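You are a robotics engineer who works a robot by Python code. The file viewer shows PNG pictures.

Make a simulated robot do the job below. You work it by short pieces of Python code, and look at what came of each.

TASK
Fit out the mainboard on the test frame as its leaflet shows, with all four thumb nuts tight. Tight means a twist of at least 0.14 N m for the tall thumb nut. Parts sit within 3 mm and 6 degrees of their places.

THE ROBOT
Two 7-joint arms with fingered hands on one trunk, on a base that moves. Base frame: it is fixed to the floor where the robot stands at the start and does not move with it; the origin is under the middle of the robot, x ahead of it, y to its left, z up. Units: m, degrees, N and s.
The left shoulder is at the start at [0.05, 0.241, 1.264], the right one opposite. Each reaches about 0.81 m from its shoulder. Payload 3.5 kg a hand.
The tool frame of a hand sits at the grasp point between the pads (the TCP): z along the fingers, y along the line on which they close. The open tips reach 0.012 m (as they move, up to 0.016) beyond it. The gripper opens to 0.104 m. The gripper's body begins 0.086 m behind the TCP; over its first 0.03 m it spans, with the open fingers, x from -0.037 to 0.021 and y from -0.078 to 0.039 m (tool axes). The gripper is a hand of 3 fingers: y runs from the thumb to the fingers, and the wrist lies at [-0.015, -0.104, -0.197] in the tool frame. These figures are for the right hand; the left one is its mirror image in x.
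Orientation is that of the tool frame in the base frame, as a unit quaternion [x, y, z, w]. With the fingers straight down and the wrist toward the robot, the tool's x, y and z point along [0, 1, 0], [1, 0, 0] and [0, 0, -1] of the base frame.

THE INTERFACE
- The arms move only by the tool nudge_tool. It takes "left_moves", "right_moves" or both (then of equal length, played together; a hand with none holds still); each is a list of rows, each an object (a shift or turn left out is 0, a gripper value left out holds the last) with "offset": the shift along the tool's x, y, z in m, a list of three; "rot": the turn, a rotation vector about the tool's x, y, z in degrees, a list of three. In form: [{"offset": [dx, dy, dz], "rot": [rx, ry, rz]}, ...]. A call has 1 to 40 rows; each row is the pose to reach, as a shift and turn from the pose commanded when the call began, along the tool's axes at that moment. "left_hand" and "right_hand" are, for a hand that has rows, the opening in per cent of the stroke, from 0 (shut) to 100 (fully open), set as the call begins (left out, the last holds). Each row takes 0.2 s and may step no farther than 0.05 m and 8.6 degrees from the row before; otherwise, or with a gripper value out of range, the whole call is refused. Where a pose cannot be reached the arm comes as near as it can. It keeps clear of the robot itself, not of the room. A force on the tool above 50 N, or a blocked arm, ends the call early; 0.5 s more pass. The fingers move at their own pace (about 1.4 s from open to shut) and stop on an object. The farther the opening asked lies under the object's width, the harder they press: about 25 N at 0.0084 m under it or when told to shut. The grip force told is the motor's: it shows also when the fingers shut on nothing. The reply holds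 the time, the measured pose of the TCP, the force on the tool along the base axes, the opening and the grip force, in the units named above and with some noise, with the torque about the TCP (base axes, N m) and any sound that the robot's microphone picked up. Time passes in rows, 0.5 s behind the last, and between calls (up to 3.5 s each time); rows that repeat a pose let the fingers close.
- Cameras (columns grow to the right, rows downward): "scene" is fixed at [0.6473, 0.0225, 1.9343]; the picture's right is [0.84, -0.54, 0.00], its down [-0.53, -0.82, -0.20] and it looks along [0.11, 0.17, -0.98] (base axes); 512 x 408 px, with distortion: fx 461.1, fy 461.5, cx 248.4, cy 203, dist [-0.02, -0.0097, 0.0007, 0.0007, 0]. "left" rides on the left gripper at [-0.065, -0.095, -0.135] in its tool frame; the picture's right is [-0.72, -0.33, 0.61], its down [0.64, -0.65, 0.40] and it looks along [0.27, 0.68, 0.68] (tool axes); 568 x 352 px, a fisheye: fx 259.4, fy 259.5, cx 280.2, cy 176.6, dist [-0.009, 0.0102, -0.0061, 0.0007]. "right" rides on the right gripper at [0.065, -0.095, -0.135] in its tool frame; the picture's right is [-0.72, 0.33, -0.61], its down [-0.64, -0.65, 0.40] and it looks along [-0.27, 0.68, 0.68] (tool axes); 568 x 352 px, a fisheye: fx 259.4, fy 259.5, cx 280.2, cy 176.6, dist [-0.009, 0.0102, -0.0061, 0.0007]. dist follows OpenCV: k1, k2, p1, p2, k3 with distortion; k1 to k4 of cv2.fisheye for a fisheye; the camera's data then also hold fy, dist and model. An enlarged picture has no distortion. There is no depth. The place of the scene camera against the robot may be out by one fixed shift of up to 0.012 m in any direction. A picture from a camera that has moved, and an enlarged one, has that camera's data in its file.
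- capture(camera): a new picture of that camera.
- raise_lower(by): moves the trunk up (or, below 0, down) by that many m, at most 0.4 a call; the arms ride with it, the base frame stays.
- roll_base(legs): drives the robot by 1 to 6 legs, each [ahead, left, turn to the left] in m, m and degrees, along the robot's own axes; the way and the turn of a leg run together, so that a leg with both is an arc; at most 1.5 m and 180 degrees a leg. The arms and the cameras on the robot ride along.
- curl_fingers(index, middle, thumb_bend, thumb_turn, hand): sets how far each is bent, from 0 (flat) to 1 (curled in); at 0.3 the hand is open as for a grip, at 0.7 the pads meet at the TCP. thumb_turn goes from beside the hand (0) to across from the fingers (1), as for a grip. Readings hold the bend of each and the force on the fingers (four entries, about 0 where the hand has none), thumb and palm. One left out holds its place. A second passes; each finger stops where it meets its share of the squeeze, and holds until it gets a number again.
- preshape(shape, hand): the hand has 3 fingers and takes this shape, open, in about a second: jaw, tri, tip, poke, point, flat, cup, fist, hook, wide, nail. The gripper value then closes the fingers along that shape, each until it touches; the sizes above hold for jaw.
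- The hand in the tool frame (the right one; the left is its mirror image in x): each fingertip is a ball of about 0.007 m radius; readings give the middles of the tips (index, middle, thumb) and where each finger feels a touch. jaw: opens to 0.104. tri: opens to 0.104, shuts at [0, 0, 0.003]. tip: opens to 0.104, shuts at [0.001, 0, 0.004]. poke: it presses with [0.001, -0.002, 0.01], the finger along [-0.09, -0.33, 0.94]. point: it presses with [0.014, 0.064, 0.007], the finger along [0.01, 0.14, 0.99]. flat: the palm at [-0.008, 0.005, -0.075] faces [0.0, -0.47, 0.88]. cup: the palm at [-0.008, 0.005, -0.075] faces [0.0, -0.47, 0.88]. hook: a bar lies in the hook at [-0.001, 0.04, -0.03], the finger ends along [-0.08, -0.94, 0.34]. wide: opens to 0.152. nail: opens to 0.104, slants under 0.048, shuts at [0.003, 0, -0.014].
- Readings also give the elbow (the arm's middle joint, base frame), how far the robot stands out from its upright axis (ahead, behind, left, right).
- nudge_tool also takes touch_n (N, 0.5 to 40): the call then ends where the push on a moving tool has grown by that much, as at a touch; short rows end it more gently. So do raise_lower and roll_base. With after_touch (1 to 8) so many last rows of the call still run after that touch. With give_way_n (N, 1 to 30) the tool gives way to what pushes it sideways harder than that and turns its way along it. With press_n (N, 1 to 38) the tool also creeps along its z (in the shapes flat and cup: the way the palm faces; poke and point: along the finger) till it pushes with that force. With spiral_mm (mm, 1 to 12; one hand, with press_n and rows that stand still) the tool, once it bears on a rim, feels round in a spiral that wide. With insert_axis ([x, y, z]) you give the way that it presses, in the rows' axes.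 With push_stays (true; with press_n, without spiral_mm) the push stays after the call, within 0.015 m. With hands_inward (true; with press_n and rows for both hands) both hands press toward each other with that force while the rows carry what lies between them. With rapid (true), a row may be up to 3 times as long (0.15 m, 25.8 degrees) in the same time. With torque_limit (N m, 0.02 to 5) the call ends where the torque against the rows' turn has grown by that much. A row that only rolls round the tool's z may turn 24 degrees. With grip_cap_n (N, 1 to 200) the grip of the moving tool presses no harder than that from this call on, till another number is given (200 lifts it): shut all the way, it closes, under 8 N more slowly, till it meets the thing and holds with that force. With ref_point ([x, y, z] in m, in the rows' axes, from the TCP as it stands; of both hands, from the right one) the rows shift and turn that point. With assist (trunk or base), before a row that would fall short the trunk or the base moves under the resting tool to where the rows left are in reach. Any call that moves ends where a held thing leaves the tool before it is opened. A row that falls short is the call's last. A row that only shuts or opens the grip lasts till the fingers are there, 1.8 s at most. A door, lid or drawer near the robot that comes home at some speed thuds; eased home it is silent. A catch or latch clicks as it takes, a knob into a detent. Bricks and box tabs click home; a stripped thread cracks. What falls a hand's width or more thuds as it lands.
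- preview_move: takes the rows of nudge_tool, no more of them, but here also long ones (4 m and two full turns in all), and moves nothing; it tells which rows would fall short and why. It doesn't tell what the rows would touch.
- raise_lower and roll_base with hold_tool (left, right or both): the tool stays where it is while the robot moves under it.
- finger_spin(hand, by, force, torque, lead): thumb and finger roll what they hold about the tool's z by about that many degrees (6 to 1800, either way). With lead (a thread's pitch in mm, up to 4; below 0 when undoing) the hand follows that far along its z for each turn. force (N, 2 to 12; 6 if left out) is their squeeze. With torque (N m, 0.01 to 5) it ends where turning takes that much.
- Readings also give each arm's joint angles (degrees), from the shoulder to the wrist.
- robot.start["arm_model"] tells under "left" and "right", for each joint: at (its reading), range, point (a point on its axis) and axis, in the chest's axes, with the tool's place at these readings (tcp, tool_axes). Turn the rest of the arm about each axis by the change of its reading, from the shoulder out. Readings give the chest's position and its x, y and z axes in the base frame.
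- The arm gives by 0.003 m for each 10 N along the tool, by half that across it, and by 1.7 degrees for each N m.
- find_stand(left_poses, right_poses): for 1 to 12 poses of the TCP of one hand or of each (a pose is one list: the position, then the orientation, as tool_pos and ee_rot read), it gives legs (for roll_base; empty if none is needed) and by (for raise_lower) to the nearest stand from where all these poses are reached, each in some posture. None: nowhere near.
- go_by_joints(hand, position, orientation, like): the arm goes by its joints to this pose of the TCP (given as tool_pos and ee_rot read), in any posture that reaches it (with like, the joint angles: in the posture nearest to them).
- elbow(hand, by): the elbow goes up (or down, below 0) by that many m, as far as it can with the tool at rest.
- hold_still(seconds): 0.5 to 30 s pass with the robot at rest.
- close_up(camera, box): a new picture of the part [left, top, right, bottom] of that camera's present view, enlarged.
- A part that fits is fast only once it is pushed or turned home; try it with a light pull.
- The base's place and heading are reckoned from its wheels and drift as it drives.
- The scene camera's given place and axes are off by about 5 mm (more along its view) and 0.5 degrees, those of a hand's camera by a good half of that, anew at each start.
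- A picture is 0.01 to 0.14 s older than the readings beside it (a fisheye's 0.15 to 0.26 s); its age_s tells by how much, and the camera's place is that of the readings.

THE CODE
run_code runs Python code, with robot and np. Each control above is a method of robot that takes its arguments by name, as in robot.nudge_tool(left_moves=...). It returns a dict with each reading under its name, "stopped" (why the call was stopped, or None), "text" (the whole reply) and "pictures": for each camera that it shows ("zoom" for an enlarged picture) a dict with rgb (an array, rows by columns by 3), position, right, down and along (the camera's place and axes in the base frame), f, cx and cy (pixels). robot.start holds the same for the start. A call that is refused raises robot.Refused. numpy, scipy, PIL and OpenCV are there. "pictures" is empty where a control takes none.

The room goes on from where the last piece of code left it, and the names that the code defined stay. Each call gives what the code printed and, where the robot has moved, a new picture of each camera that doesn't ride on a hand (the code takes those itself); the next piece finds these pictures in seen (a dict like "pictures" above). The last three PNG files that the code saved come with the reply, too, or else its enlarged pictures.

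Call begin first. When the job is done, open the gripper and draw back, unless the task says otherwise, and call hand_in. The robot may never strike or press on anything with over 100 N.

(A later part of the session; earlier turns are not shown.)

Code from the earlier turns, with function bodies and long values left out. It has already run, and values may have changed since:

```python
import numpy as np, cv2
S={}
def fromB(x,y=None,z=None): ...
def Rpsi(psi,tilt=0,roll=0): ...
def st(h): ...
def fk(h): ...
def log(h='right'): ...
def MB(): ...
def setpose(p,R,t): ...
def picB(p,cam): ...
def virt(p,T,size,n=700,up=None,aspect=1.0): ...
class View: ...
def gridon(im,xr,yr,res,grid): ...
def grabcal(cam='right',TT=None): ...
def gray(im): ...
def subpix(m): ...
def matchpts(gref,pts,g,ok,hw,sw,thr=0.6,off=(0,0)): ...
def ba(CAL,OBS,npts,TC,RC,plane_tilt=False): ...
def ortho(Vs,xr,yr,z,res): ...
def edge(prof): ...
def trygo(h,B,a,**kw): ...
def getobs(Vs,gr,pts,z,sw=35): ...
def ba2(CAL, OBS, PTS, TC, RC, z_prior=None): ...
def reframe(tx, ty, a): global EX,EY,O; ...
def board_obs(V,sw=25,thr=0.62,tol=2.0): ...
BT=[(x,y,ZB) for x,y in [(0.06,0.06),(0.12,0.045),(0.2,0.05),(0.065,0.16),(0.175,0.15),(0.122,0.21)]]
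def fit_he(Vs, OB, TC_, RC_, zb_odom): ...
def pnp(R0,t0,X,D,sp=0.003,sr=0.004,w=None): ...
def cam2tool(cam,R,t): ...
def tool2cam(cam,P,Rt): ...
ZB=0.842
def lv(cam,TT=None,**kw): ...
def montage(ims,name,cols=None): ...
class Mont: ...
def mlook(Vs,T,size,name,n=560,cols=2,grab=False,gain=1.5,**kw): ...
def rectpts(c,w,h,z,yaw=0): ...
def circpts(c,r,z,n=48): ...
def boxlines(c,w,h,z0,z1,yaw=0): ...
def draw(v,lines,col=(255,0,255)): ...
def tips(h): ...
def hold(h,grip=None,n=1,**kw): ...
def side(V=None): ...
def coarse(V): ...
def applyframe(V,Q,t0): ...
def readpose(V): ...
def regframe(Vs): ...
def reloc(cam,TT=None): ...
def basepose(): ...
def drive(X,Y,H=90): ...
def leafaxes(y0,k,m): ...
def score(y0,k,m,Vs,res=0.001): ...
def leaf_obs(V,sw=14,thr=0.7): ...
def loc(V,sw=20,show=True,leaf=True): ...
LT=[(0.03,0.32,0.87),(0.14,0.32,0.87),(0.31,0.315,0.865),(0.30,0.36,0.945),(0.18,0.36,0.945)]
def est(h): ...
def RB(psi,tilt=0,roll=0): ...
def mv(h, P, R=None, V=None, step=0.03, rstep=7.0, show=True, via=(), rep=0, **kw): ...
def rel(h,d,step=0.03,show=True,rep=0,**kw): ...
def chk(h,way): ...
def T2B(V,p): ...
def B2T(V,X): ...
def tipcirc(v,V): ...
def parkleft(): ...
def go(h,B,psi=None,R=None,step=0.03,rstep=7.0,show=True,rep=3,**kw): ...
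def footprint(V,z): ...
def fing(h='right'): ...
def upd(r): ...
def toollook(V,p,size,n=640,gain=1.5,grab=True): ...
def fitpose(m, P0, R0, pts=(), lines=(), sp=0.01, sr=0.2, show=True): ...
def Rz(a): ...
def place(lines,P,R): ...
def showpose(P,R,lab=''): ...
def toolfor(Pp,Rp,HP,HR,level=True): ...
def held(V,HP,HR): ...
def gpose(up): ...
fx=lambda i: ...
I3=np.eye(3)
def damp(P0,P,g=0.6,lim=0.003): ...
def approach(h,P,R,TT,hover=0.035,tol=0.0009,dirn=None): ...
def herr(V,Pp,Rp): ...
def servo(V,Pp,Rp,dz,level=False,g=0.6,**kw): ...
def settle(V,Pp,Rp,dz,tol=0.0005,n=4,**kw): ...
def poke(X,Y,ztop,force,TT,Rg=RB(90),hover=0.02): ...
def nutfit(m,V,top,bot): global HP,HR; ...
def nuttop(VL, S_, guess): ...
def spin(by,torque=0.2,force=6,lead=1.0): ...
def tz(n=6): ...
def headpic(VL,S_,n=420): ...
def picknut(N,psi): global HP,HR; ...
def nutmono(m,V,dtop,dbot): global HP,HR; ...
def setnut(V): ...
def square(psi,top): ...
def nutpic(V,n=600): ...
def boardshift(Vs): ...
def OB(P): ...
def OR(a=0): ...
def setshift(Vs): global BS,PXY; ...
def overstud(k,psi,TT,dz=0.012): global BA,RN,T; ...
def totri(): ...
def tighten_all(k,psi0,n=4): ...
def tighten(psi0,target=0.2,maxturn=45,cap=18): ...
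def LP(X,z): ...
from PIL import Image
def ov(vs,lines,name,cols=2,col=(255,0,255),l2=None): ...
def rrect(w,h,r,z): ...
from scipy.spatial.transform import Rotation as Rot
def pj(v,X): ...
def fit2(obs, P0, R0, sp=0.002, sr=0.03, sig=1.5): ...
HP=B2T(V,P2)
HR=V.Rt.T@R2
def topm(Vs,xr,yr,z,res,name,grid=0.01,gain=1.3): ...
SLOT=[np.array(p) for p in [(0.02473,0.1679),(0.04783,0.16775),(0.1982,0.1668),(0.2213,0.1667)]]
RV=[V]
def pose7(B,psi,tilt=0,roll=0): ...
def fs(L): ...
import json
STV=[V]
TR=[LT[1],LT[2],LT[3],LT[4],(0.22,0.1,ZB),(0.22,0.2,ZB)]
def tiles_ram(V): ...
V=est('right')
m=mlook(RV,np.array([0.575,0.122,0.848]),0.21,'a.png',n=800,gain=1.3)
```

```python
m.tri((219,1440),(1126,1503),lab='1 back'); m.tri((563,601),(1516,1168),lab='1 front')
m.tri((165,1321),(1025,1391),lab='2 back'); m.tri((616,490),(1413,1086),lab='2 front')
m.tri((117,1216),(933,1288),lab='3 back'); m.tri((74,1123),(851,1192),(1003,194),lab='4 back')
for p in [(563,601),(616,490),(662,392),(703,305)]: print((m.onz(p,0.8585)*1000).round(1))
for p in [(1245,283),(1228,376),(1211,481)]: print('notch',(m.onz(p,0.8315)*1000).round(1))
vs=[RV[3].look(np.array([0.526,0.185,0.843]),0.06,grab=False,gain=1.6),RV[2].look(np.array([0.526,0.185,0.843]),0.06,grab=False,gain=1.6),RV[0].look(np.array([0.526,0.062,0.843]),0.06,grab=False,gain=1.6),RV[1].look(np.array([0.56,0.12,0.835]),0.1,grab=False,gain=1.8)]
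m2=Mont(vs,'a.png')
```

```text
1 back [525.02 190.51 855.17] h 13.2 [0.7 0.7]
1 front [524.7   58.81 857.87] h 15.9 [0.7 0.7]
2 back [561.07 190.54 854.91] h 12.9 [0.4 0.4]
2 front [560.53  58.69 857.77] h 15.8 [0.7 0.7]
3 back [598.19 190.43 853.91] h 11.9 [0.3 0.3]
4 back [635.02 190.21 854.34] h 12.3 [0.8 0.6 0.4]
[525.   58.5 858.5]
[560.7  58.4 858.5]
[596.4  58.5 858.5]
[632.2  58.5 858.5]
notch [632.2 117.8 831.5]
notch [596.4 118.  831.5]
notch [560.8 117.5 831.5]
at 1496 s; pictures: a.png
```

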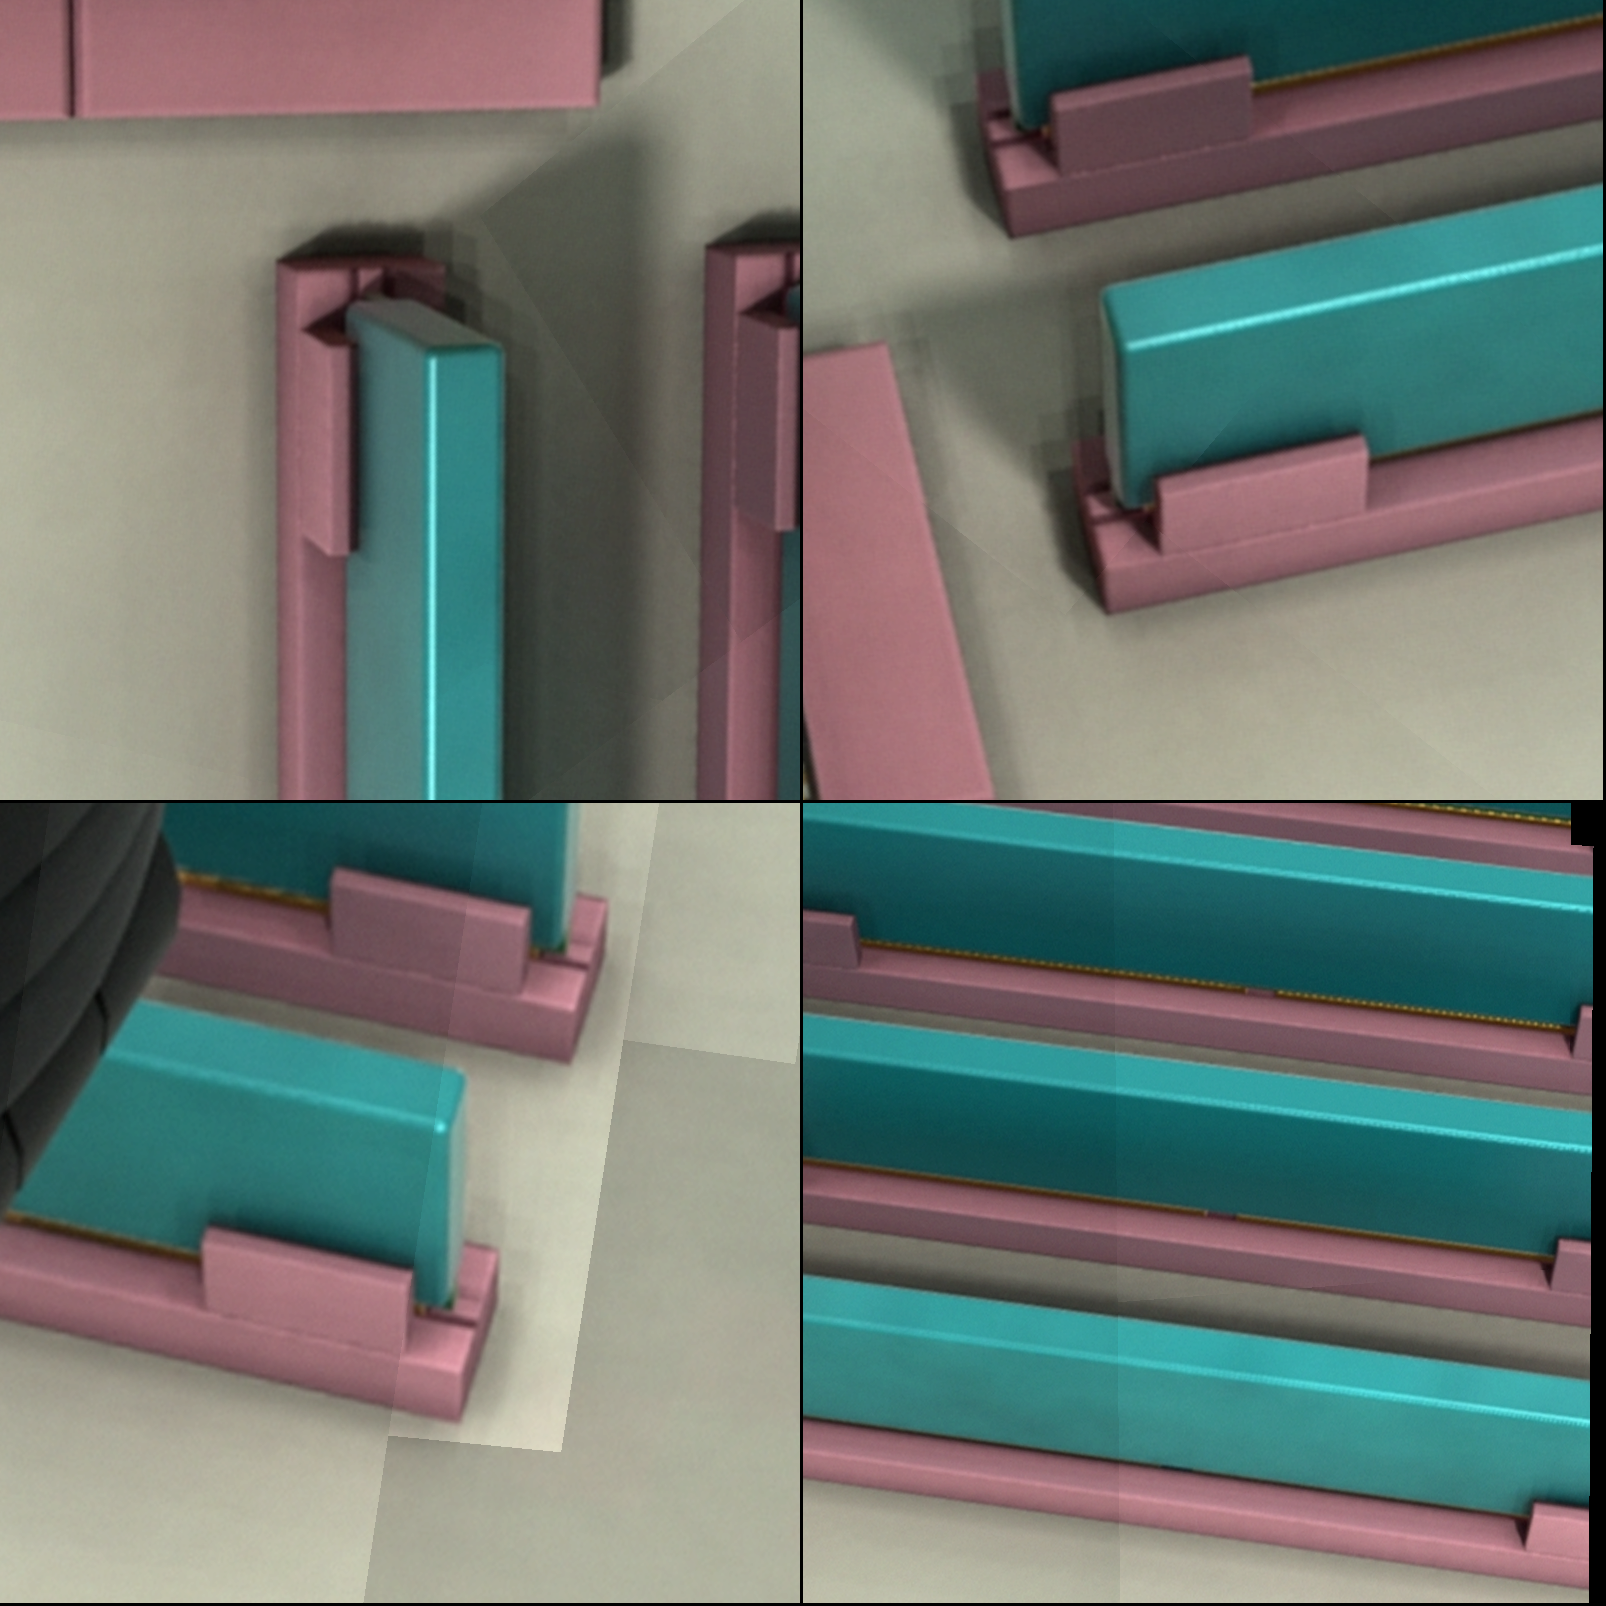

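```python
RAMP=[np.array([0.5275+0.03575*i,0.1243,0.8575]) for i in range(4)]   # top centre
RAM=boxlines((0,0),0.0065,0.133,-0.0245,0.0)
hold('right',17,n=2)
Rg=RB(0); T=RAMP[0]
mv('right',T+[0,0,0.03],Rg,step=0.02,rep=3)
V=est('right'); fing()
def ramlook(V,P,R,name='a.png',l2=None,gain=1.6):
    vs=[V.look(P+R@np.array([0,y,-0.014]),0.075,gain=gain,up=np.array([0,0,1.])) for y in (0.04,-0.04)]
    ov(vs,place(RAM,P,R),name,l2=l2); return vs
vs=ramlook(V,T,I3)
```

```text
right B [527.2 126.5 885.2] psi -0.1 z [ 0.003  0.001 -1.   ] F [-0.2 -0.1  0.2] T [ 0.02 -0.02  0.  ] open 0.017 grip 0.1 q [36, 51, -23, 64, 18, -84, 86] elb [ 369. -163. 1110.] stop None
jaw open 0.017 grip 0.1 ff [0.1, 0.0, 0.1, 0.0, 0.1, 0.0] tips [[6.0, 16.0, 4.6], [-11.4, 16.1, 4.1], [0.5, -17.0, 3.2]] touch None
at 1499 s; pictures: scene, a.png
```

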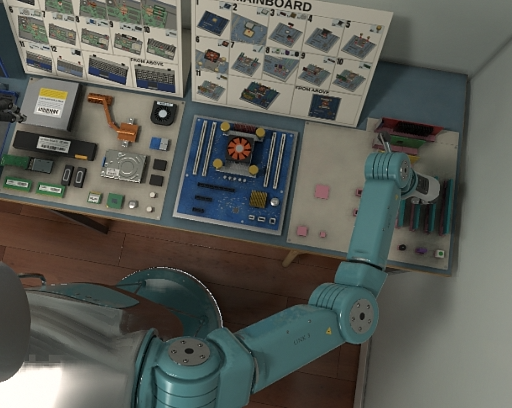

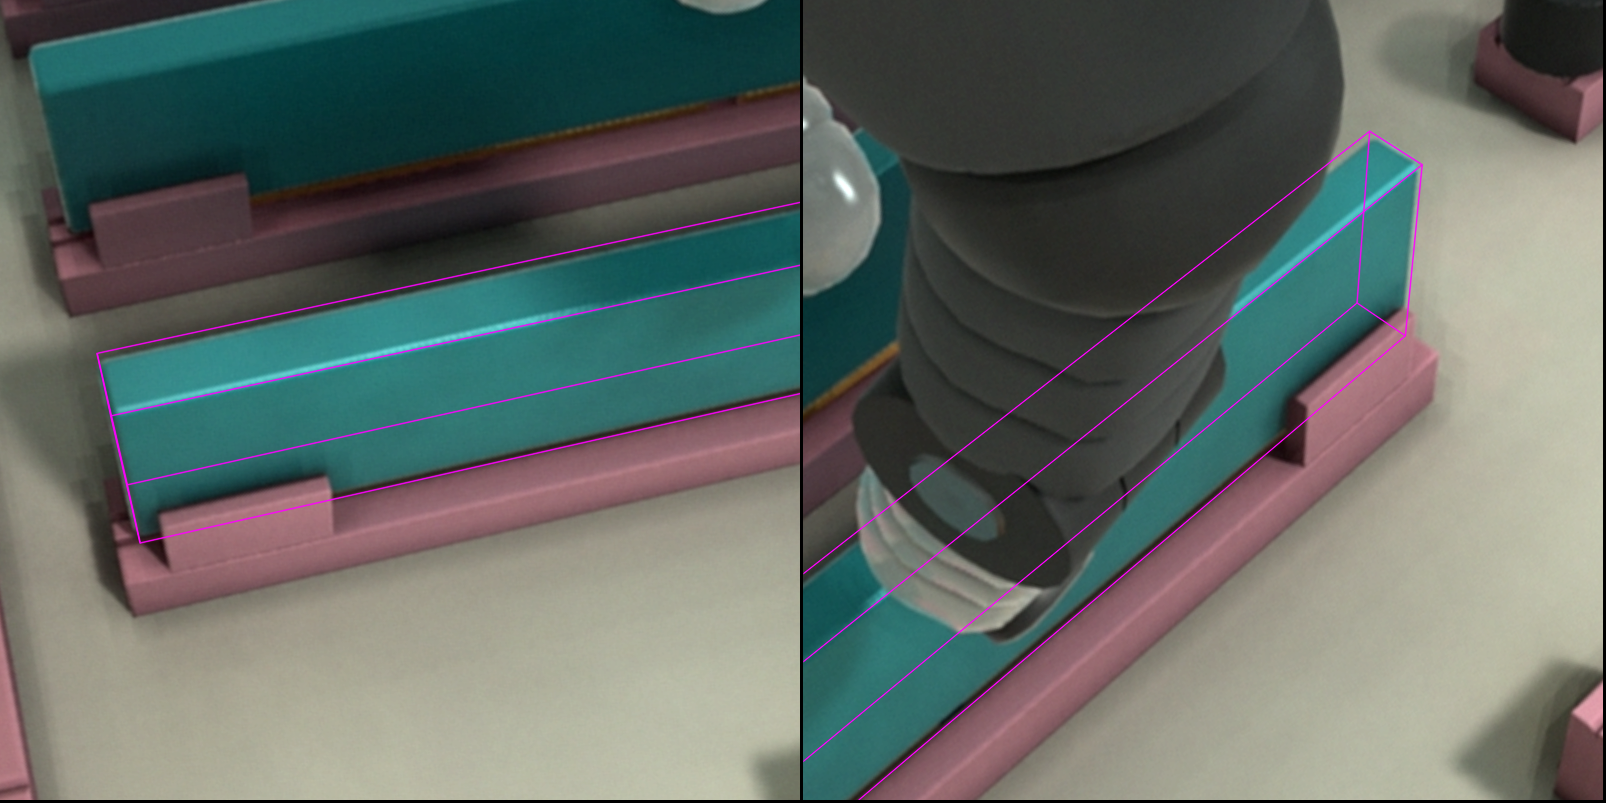

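```python
RAM=boxlines((0,0),0.006,0.133,-0.0242,0.0)
def pickram(i,depth=0.0055,cap=18):
    global V,HP,HR,vs
    T=RAMP[i]; Pg=T+[0.0002,0.0,-depth+0.004]
    V=est('right')
    mv('right',damp(V.P,Pg+[0,0,0.012],0.8,0.02)*[1,1,0]+[0,0,Pg[2]+0.012],Rg,V,step=0.008,rep=2,show=False)
    V=est('right')
    mv('right',damp(V.P,Pg,0.6)*[1,1,0]+[0,0,Pg[2]],Rg,V,step=0.004,rep=2,touch_n=3,show=False)
    for k in range(3):
        V=est('right'); print('err',((V.P-Pg)*1000).round(1),S['stopped'])
        if np.abs(V.P-Pg).max()<0.0011: break
        mv('right',damp(V.P,Pg,0.5),Rg,V,step=0.003,rep=2,show=False)
    hold('right',0,n=5,grip_cap_n=cap); fing(); st('right')
    V=est('right'); HP=B2T(V,T); HR=V.Rt.T@I3
    vs=ramlook(V,T,I3)
pickram(0)
```

```text
err [0.2 1.4 3.5] stopped in row 5 (right hand): the force on the tool changed by as much as was asked; the commanded pose now lies on the row's line, as far along as the tool got
err [1.  1.2 2.8] None
err [0.2 1.6 2.9] None
jaw open 0.0002 grip 18.3 ff [12.4, 6.7, 0.1, 0.0, 18.6, 0.0] tips [[8.0, 7.6, 4.1], [-11.2, 8.5, 3.9], [1.2, -7.3, 3.3]] touch [[0.008, 0.0028, 0.0048], [-0.0115, 0.0034, 0.0048], [0.0007, -0.0031, 0.0028]]
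right B [526.8 124.1 852.5] psi -0.2 z [-0.011  0.005 -1.   ] F [ 0.3 -0.6  0.3] T [-0.03  0.   -0.05] open 0.0002 grip 18.3 q [35, 49, -23, 59, 16, -79, 87] elb [ 361. -158. 1099.] stop None
at 1506 s; pictures: scene, a.png
```

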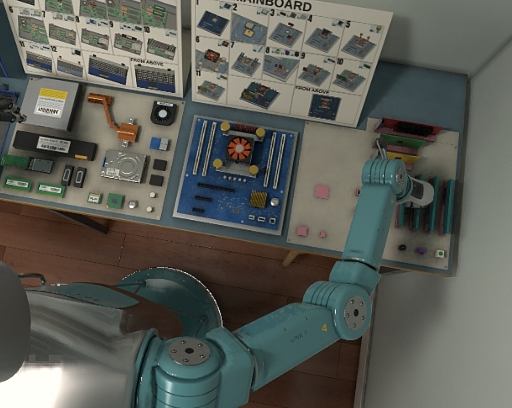

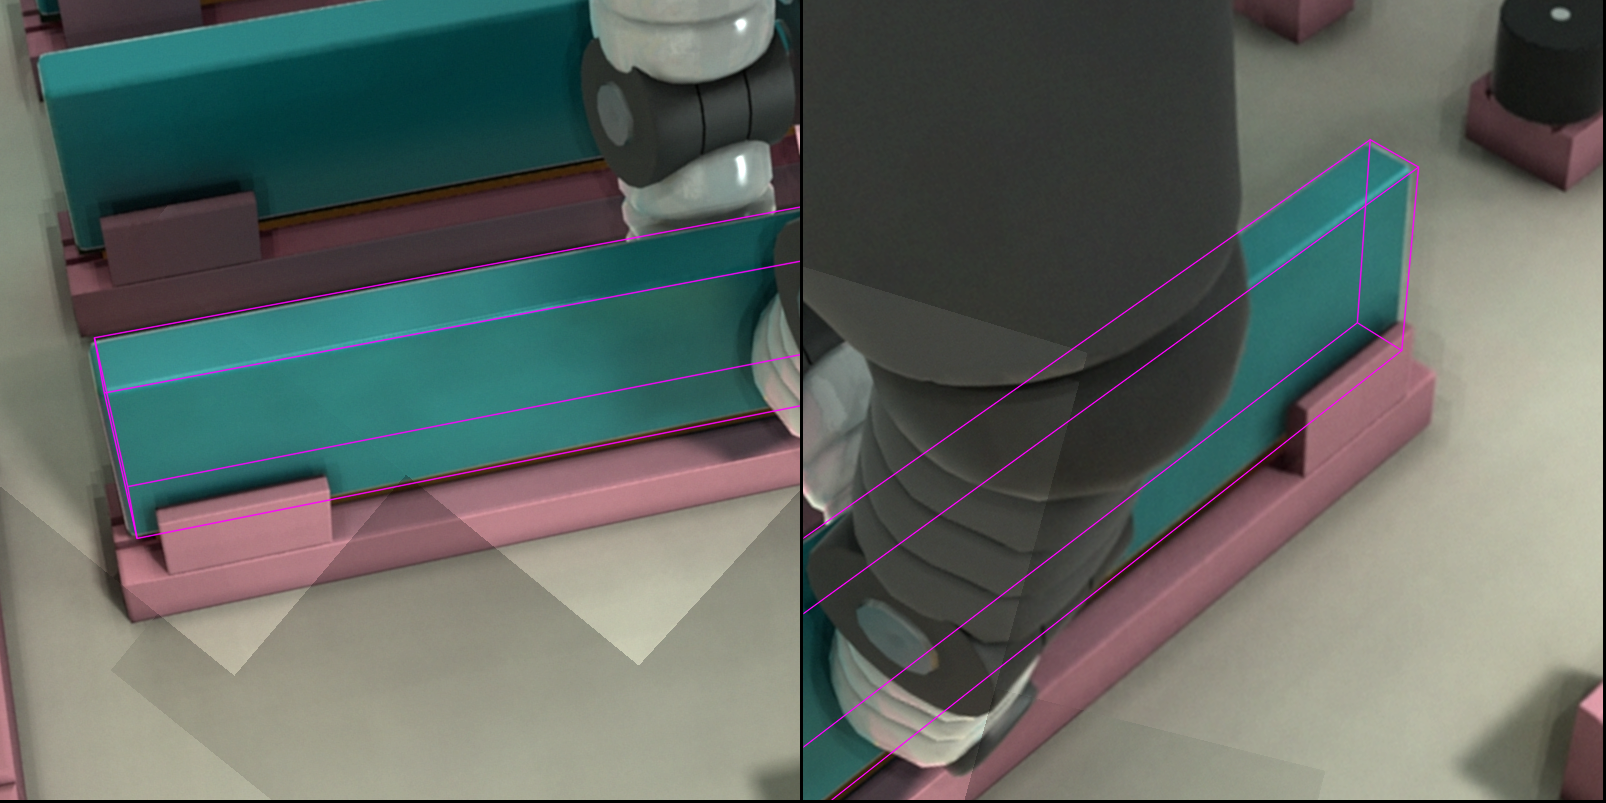

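```python
r=rel('right',(0,0,0.016),step=0.003,touch_n=8)
rel('right',(0,0,0.05),step=0.015,rep=2); fing()
V=est('right')
P,R=held(V,HP,HR)
vs=ramlook(V,P,R,'a.png')
v=toollook(V,np.array([0,0.005,-0.012]),0.09,n=900,gain=1.6); mf=Mont([v],'b.png',cols=1)
v2=V.look(np.array([0.58,0.125,0.85]),0.2,'c.png')
```

```text
right B [526.3 123.9 867.6] psi -0.1 z [-0.01   0.007 -1.   ] F [-0.2 -1.1 -0.6] T [0.06 0.02 0.  ] open 0.0002 grip 18.3 q [35, 50, -22, 62, 17, -82, 86] elb [ 362. -163. 1105.] stop None
right B [528.4 124.7 918.9] psi -0.1 z [-0.012  0.008 -1.   ] F [-0.4 -0.2 -0.9] T [ 0.01 -0.02 -0.02] open 0.0002 grip 18.6 q [36, 54, -20, 69, 19, -89, 84] elb [ 375. -165. 1117.] stop None
jaw open 0.0002 grip 18.6 ff [12.4, 6.0, 0.1, 0.0, 18.4, 0.1] tips [[3.9, 7.8, 4.4], [-10.5, 6.1, 3.6], [-0.2, -8.0, 3.4]] touch [[0.0036, 0.0038, 0.0039], [-0.0115, 0.0021, 0.0043], [-0.0008, -0.0027, 0.0035]]
at 1509 s; pictures: scene, a.png, b.png, c.png
```

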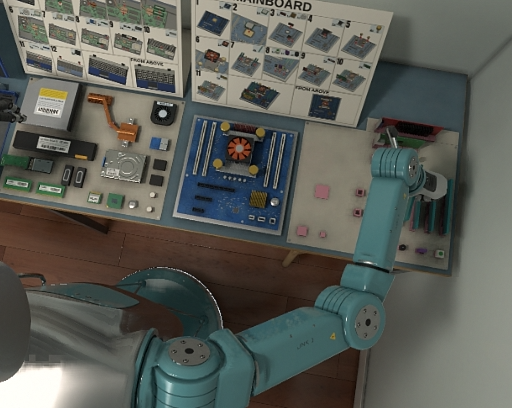

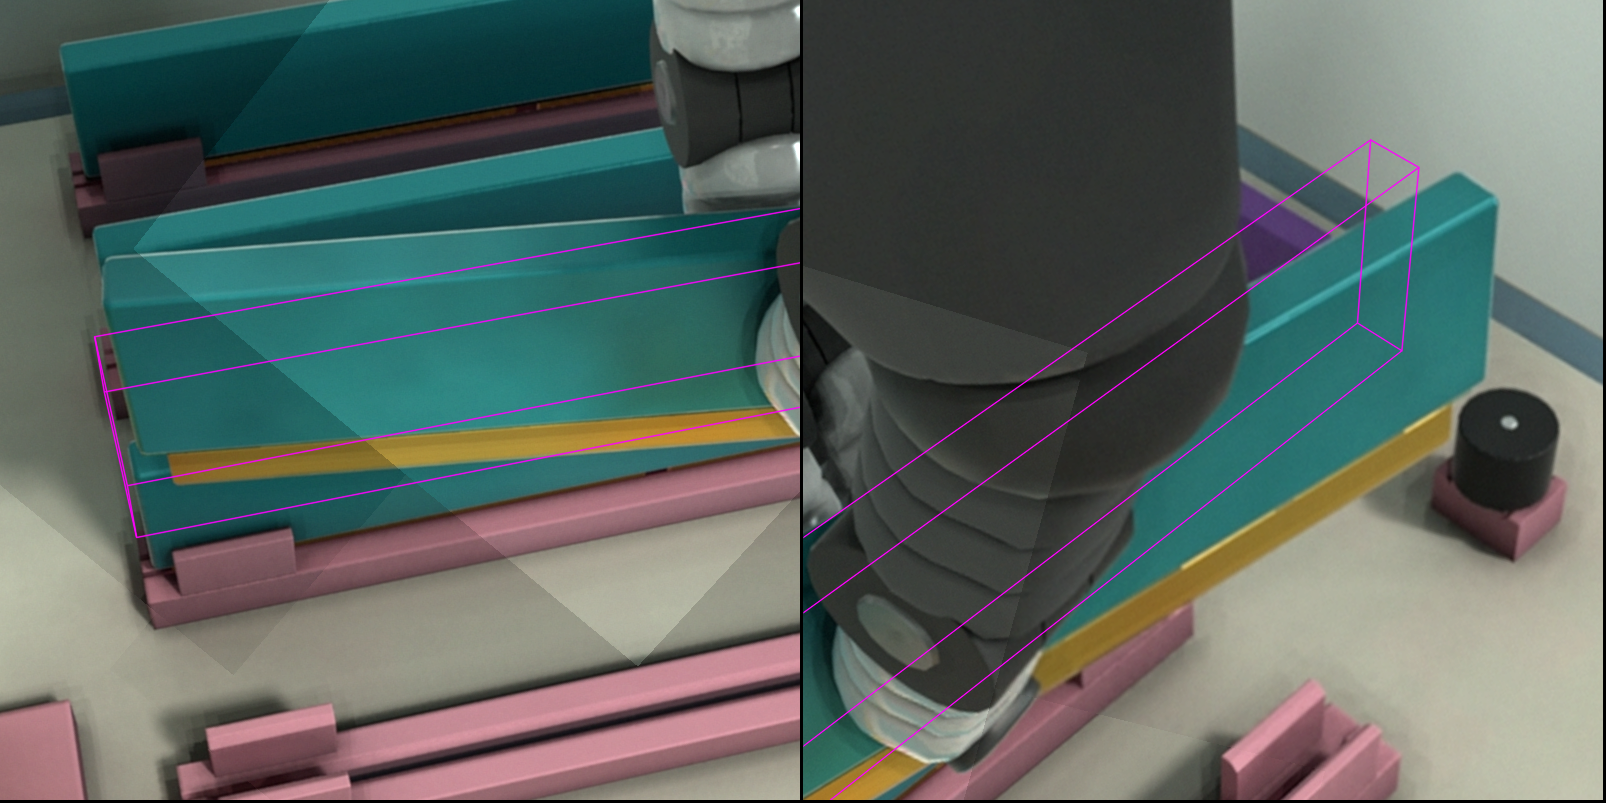

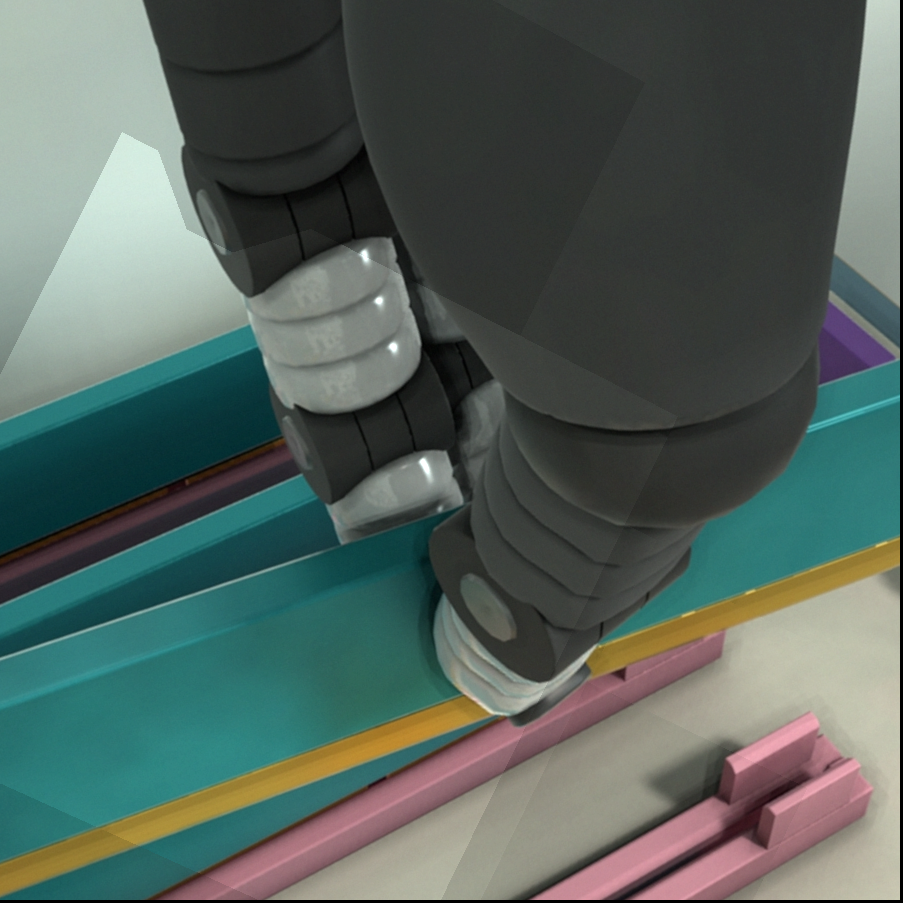

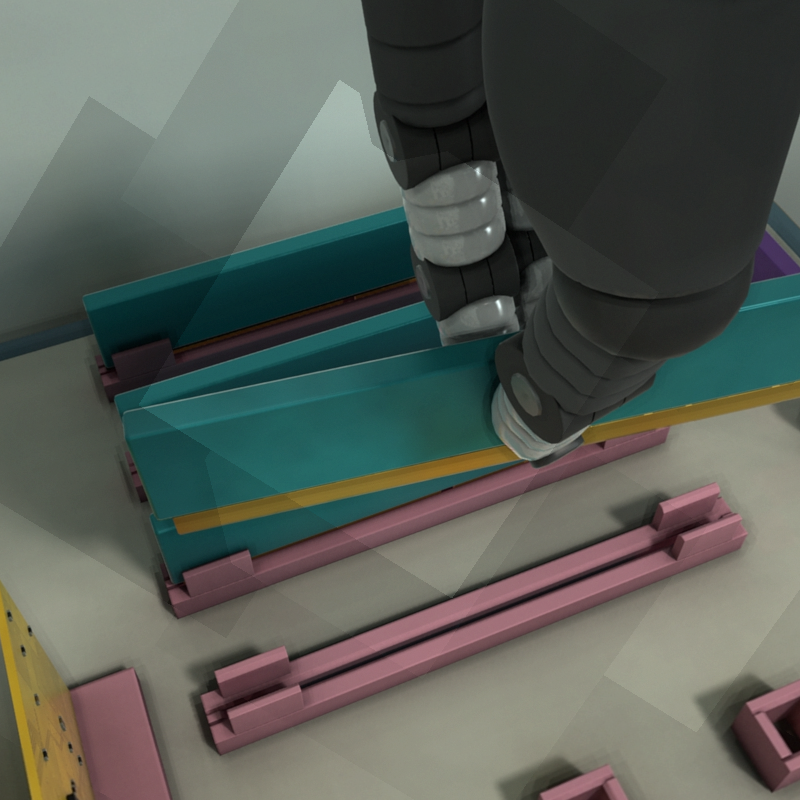

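```python
def ray(v,uv):
    d=v['along']+v['right']*(uv[0]-v['cx'])/v['f']+v['down']*(uv[1]-v['cy'])/v['f']; return v['position'],d/np.linalg.norm(d)
def onplane(v,uv,P,R,ax,val):
    o,d=ray(v,uv); o=R.T@(o-P); d=R.T@d; return o+d*(val-o[ax])/d[ax]
w2,L2,Hh=0.003,0.0665,0.0242
E=lambda x,z:[(x,-1,z),(x,1,z)]
E=lambda x,z:np.array([(x,-0.07,z),(x,0.07,z)])
a,b=vs
obs=[(a,(104,257),(w2,L2,0)),(a,(139,454),(-w2,L2,-Hh)),(a,(400,239),E(w2,0)),(a,(700,215),E(w2,0)),(a,(400,433),E(-w2,-Hh)),(a,(750,409),E(-w2,-Hh)),
     (b,(653,171),(w2,-L2,0)),(b,(696,199),(-w2,-L2,0)),(b,(682,382),(-w2,-L2,-Hh)),(b,(450,283),E(w2,0)),(b,(250,647),E(-w2,-Hh))]
P2,R2=fit2(obs,P,R,sp=(0.0006,0.003,0.003),sr=(0.1,0.05,0.3))
for vv,uv in [(a,(176,485)),(a,(400,468)),(a,(760,441)),(b,(647,445)),(b,(247,685))]: print((onplane(vv,uv,P2,R2,0,-0.0007)*1000).round(1))
ov(vs,place(RAM,P2,R2),'a.png')
print('in tool',(B2T(V,P2)*1000).round(1))
for uv in [(295,443),(212,222)]: print('joint',(onplane(v,uv,V.P,V.Rt,0,0.012)*1000).round(1))
print('thumb joint',(onplane(v,(488,605),V.P,V.Rt,0,0.008)*1000).round(1))
fing()
```

```text
res [-2.2  1.6  3.1  1.1 -3.2 -2.1  2.4 -0.3  0.9 -2.3  1.7  3.7 -1.6  1.3 -1.  -0.9] 
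 dP(model) mm [ 0.5  -0.32 -0.6 ] +- [0.22 0.18 0.25] dR [-2.64 -0.26 -9.52] +- [0.34 0.3  0.27]
[ -0.7  64.5 -34. ]
[ -0.7  40.7 -34. ]
[ -0.7   2.6 -34.1]
[ -0.7 -64.9 -34.4]
[ -0.7 -14.9 -33.2]
in tool [ 0.2  0.7 -4.8]
joint [ 12.   15.5 -10.3]
joint [ 12.   30.5 -28.6]
thumb joint [  8.  -14.6 -12.9]
jaw open 0.0002 grip 18.6 ff [12.4, 6.0, 0.1, 0.0, 18.4, 0.1] tips [[3.9, 7.8, 4.4], [-10.5, 6.1, 3.6], [-0.2, -8.0, 3.4]] touch [[0.0036, 0.0038, 0.0039], [-0.0115, 0.0021, 0.0043], [-0.0008, -0.0027, 0.0035]]
at 1509 s; pictures: a.png
```

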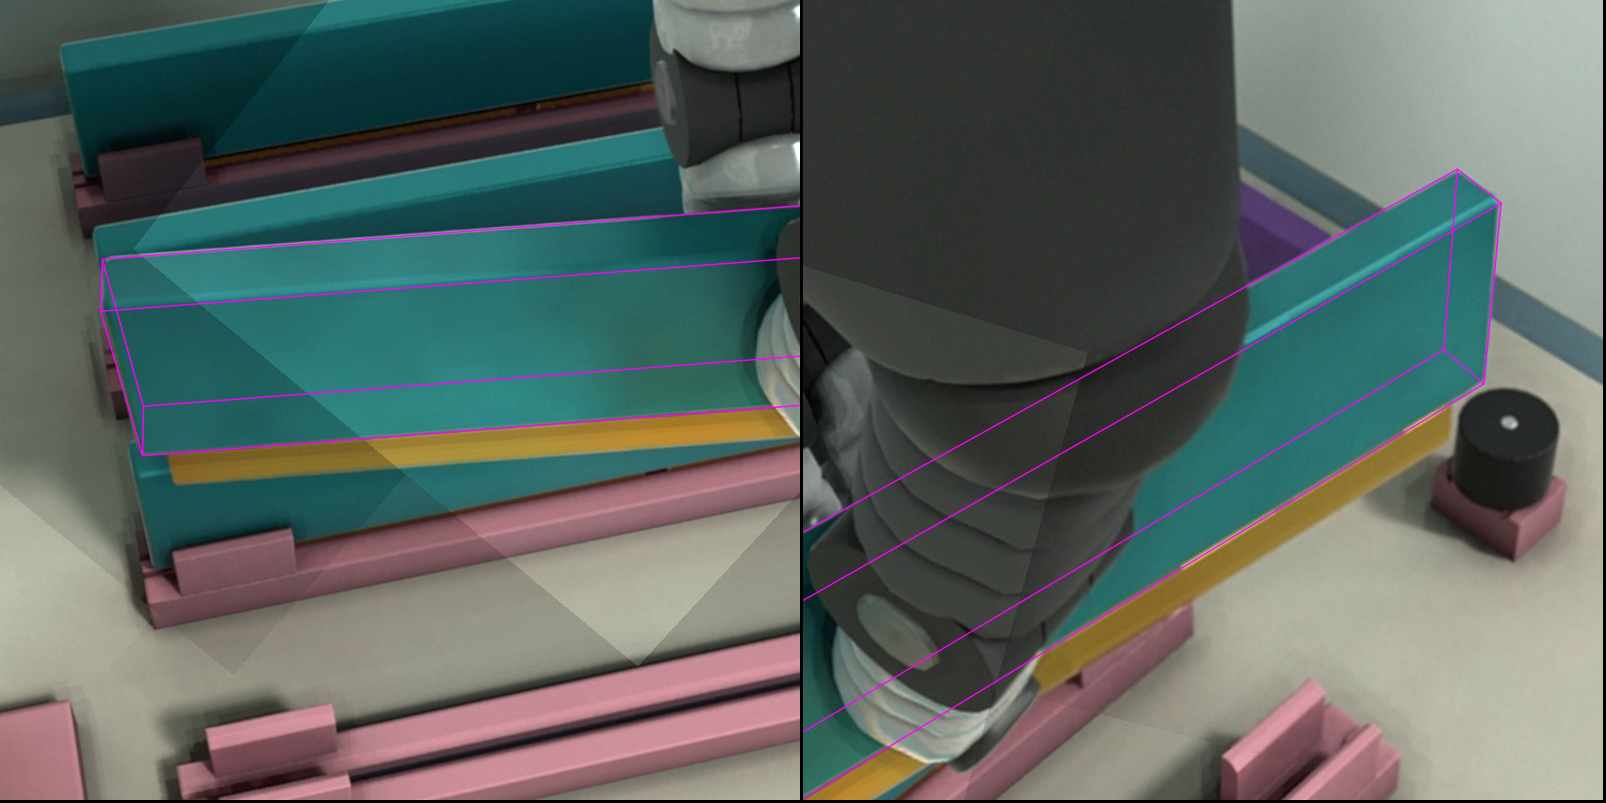

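```python
HP=B2T(V,P2); HR=V.Rt.T@R2
RAM=boxlines((0,0),0.006,0.133,-0.0242,0.0)+[np.array([(-0.0007,0.0645,-0.0242),(-0.0007,0.0645,-0.034),(-0.0007,-0.0645,-0.034),(-0.0007,-0.0645,-0.0242)])]
def slotpose(i): return np.array([SLOT[i][0],SLOT[i][1],ZB+0.0345]),Rz(-0.34)
def slotlines(i):
    P,R=slotpose(i); return place([rectpts((0,0),0.008,0.1396,0),np.array([(0,-0.0645,0),(0,0.0645,0)])],np.array([P[0],P[1],ZB+0.0073]),R)
PS,RS=slotpose(2)
Pt,Rt=toolfor(PS+[0,0,0.05],RS,HP,HR,level=False)
print(Pt,Rt.round(3))
rel('right',(0,0,0.03),show=False)
mv('right',Pt+[0,0,0.02],Rt,step=0.025,rep=0)
mv('right',Pt,Rt,step=0.01,rep=3)
BA=[(0.12,0.06,ZB),(0.17,0.03,ZB),(0.22,0.05,ZB),(0.18,0.17,ZB),(0.22,0.2,ZB),(0.21,0.11,ZB),LT[2],LT[3]]
V=lv('right',BA); fing(); herr(V,PS,RS)
P,R=held(V,HP,HR)
vs=ramlook(V,P,R,'a.png',l2=slotlines(2)+slotlines(3))
z=robot.close_up(camera='scene',box=[245,115,325,205])['pictures']['zoom']
Image.fromarray(z['rgb']).resize((z['rgb'].shape[1]*2,z['rgb'].shape[0]*2),Image.BICUBIC).save('b.png'); print({k:getattr(x,'shape',x) for k,x in z.items()})
```

```text
[0.1975 0.1668 0.9217] [[-0.159  0.987 -0.016]
 [ 0.986  0.16   0.048]
 [ 0.05  -0.008 -0.999]]
right B [196.9 166.6 941.1] psi 9.3 z [-0.014  0.05  -0.999] F [ 0.1 -0.3  0. ] T [-0.01  0.    0.01] open 0.0002 grip 17.8 q [61, 37, -65, 95, 32, -115, 125] elb [ 303.  -67. 1130.] stop None
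right B [196.8 164.5 920.5] psi 9.3 z [-0.017  0.048 -0.999] F [-0.2 -0.2 -0.2] T [ 0.    0.03 -0.01] open 0.0002 grip 18.4 q [59, 37, -66, 94, 31, -113, 125] elb [ 297.  -75. 1122.] stop None
loc right [75, 129] rms 0.28 sd [0.09 0.12 0.08] tcp [196.06 163.83 920.5 ] vs read [-0.7 -0.  -0.3] rot [-0.05  0.04  0.06]
jaw open 0.0002 grip 18.4 ff [11.1, 7.6, 0.1, 0.0, 18.6, 0.0] tips [[7.6, 7.3, 4.0], [-12.5, 8.0, 4.0], [-0.1, -7.6, 3.2]] touch [[0.0077, 0.0031, 0.0041], [-0.0116, 0.0047, 0.0039], [-0.0003, -0.0029, 0.0029]]
held err [-1.43 -2.94 48.83] rot [-0.05  0.    0.11] F [-0.2 -0.2 -0.2] None True
{'position': (3,), 'right': (3,), 'down': (3,), 'along': (3,), 'f': 2095.9, 'cx': 89.4, 'cy': 400.3, 'age_s': 0.022, 'rgb': (410, 512, 3)}
at 1514 s; pictures: scene, a.png, b.png
```

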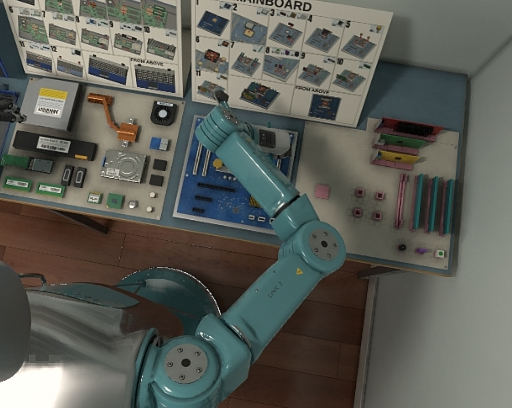

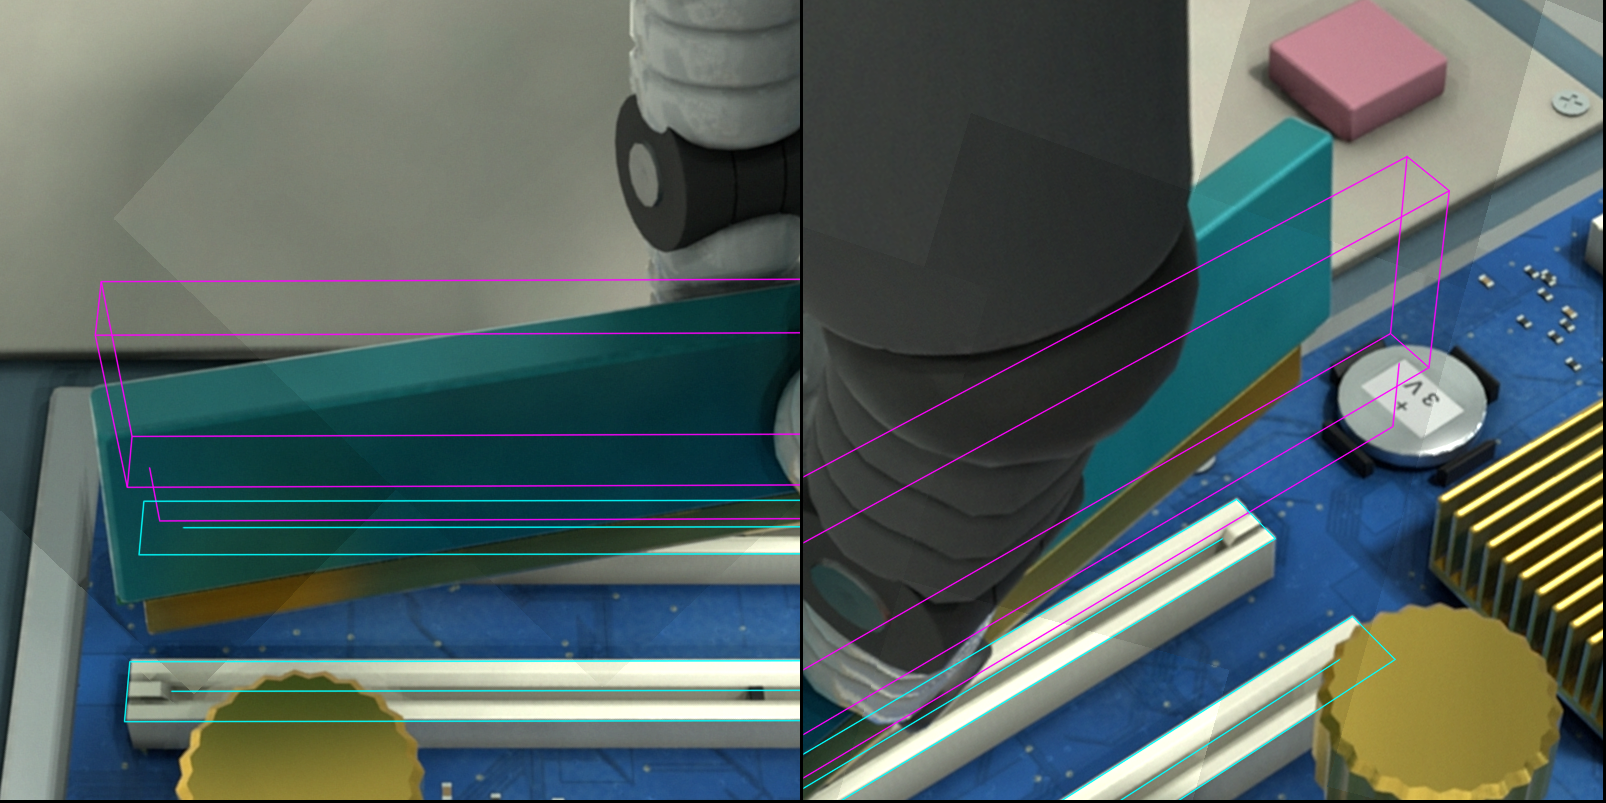

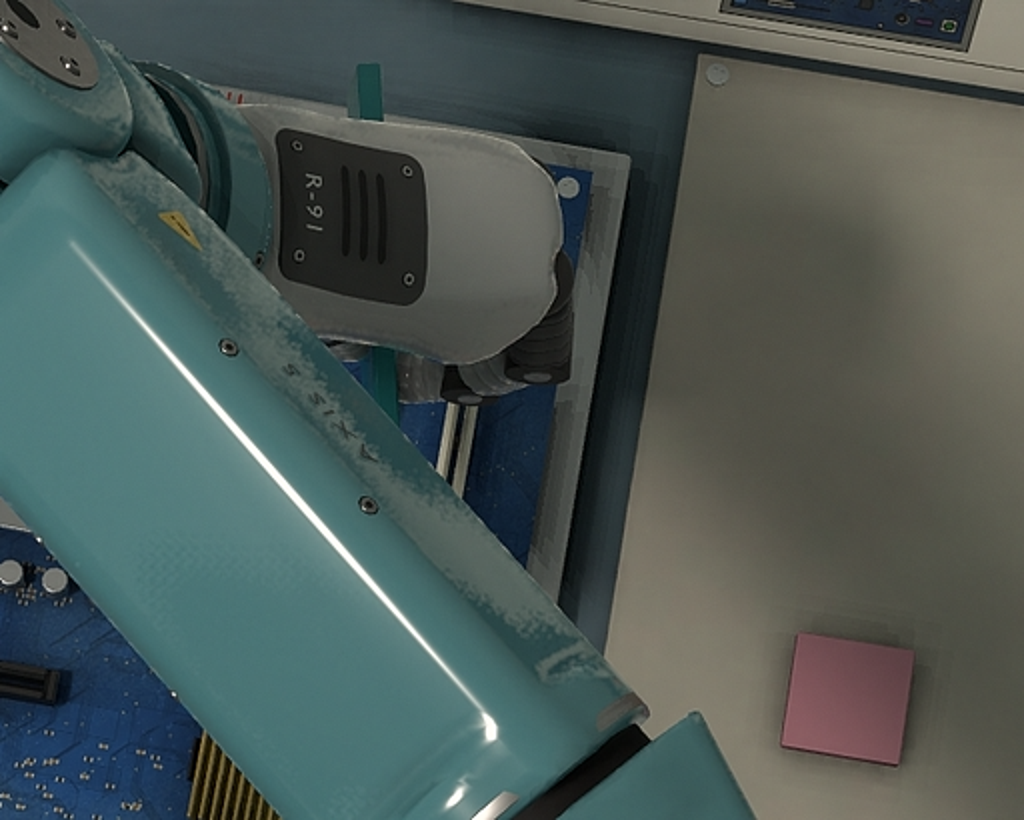

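```python
def tipyaw():
    t=np.array(S['right_fingertips']); d=t[0]-t[1]; return np.degrees(np.arctan2(d[1],d[0]))
def watch(n=6,dt=0.5):
    for i in range(n):
        upd(robot.hold_still(seconds=dt)); t=np.array(S['right_fingertips'])*1000
        print(round(tipyaw(),1),t.round(1).tolist(),S['right_grasp_force'],S['right_opening'],S.get('right_finger_forces'))
print([k for k in S if k.startswith('right')])
watch(8)
V=lv('right',BA); P,R=held(V,HP,HR)
vs=ramlook(V,P,R,'a.png',l2=slotlines(2)+slotlines(3))
```

```text
['right_tool_pos', 'right_ee_rot', 'right_ft_force', 'right_torque', 'right_opening', 'right_grasp_force', 'right_shape', 'right_bend', 'right_finger forces', 'right_fingertips', 'right_joint angles', 'right_elbow', "right joints allow a turn about the tool's z of", 'right_mean force', 'right_touch']
-2.0 [[7.6, 7.3, 4.0], [-12.5, 8.0, 4.0], [-0.1, -7.6, 3.2]] 18.5 0.0002 None
-5.8 [[7.7, 6.7, 5.5], [-11.1, 8.6, 4.3], [-1.1, -8.1, 2.9]] 18.0 0.0002 None
-5.8 [[7.7, 6.7, 5.5], [-11.1, 8.6, 4.3], [-1.1, -8.1, 2.9]] 17.6 0.0002 None
-5.8 [[7.7, 6.7, 5.5], [-11.1, 8.6, 4.3], [-1.1, -8.1, 2.9]] 18.4 0.0002 None
-5.7 [[8.0, 6.7, 3.8], [-11.1, 8.6, 4.3], [-1.1, -8.1, 2.9]] 17.7 0.0002 None
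-5.7 [[8.0, 6.7, 3.8], [-11.1, 8.6, 4.3], [1.3, -7.1, 3.2]] 17.8 0.0002 None
-5.7 [[8.0, 6.7, 3.8], [-11.1, 8.6, 4.3], [1.3, -7.1, 3.2]] 17.8 0.0002 None
-5.7 [[8.0, 6.7, 3.8], [-11.1, 8.6, 4.3], [1.3, -7.1, 3.2]] 18.3 0.0002 None
loc right [79, 125] rms 0.29 sd [0.09 0.12 0.09] tcp [196.25 163.79 920.72] vs read [-0.6 -0.1 -0.2] rot [-0.03  0.04  0.06]
at 1518 s; pictures: scene, a.png
```

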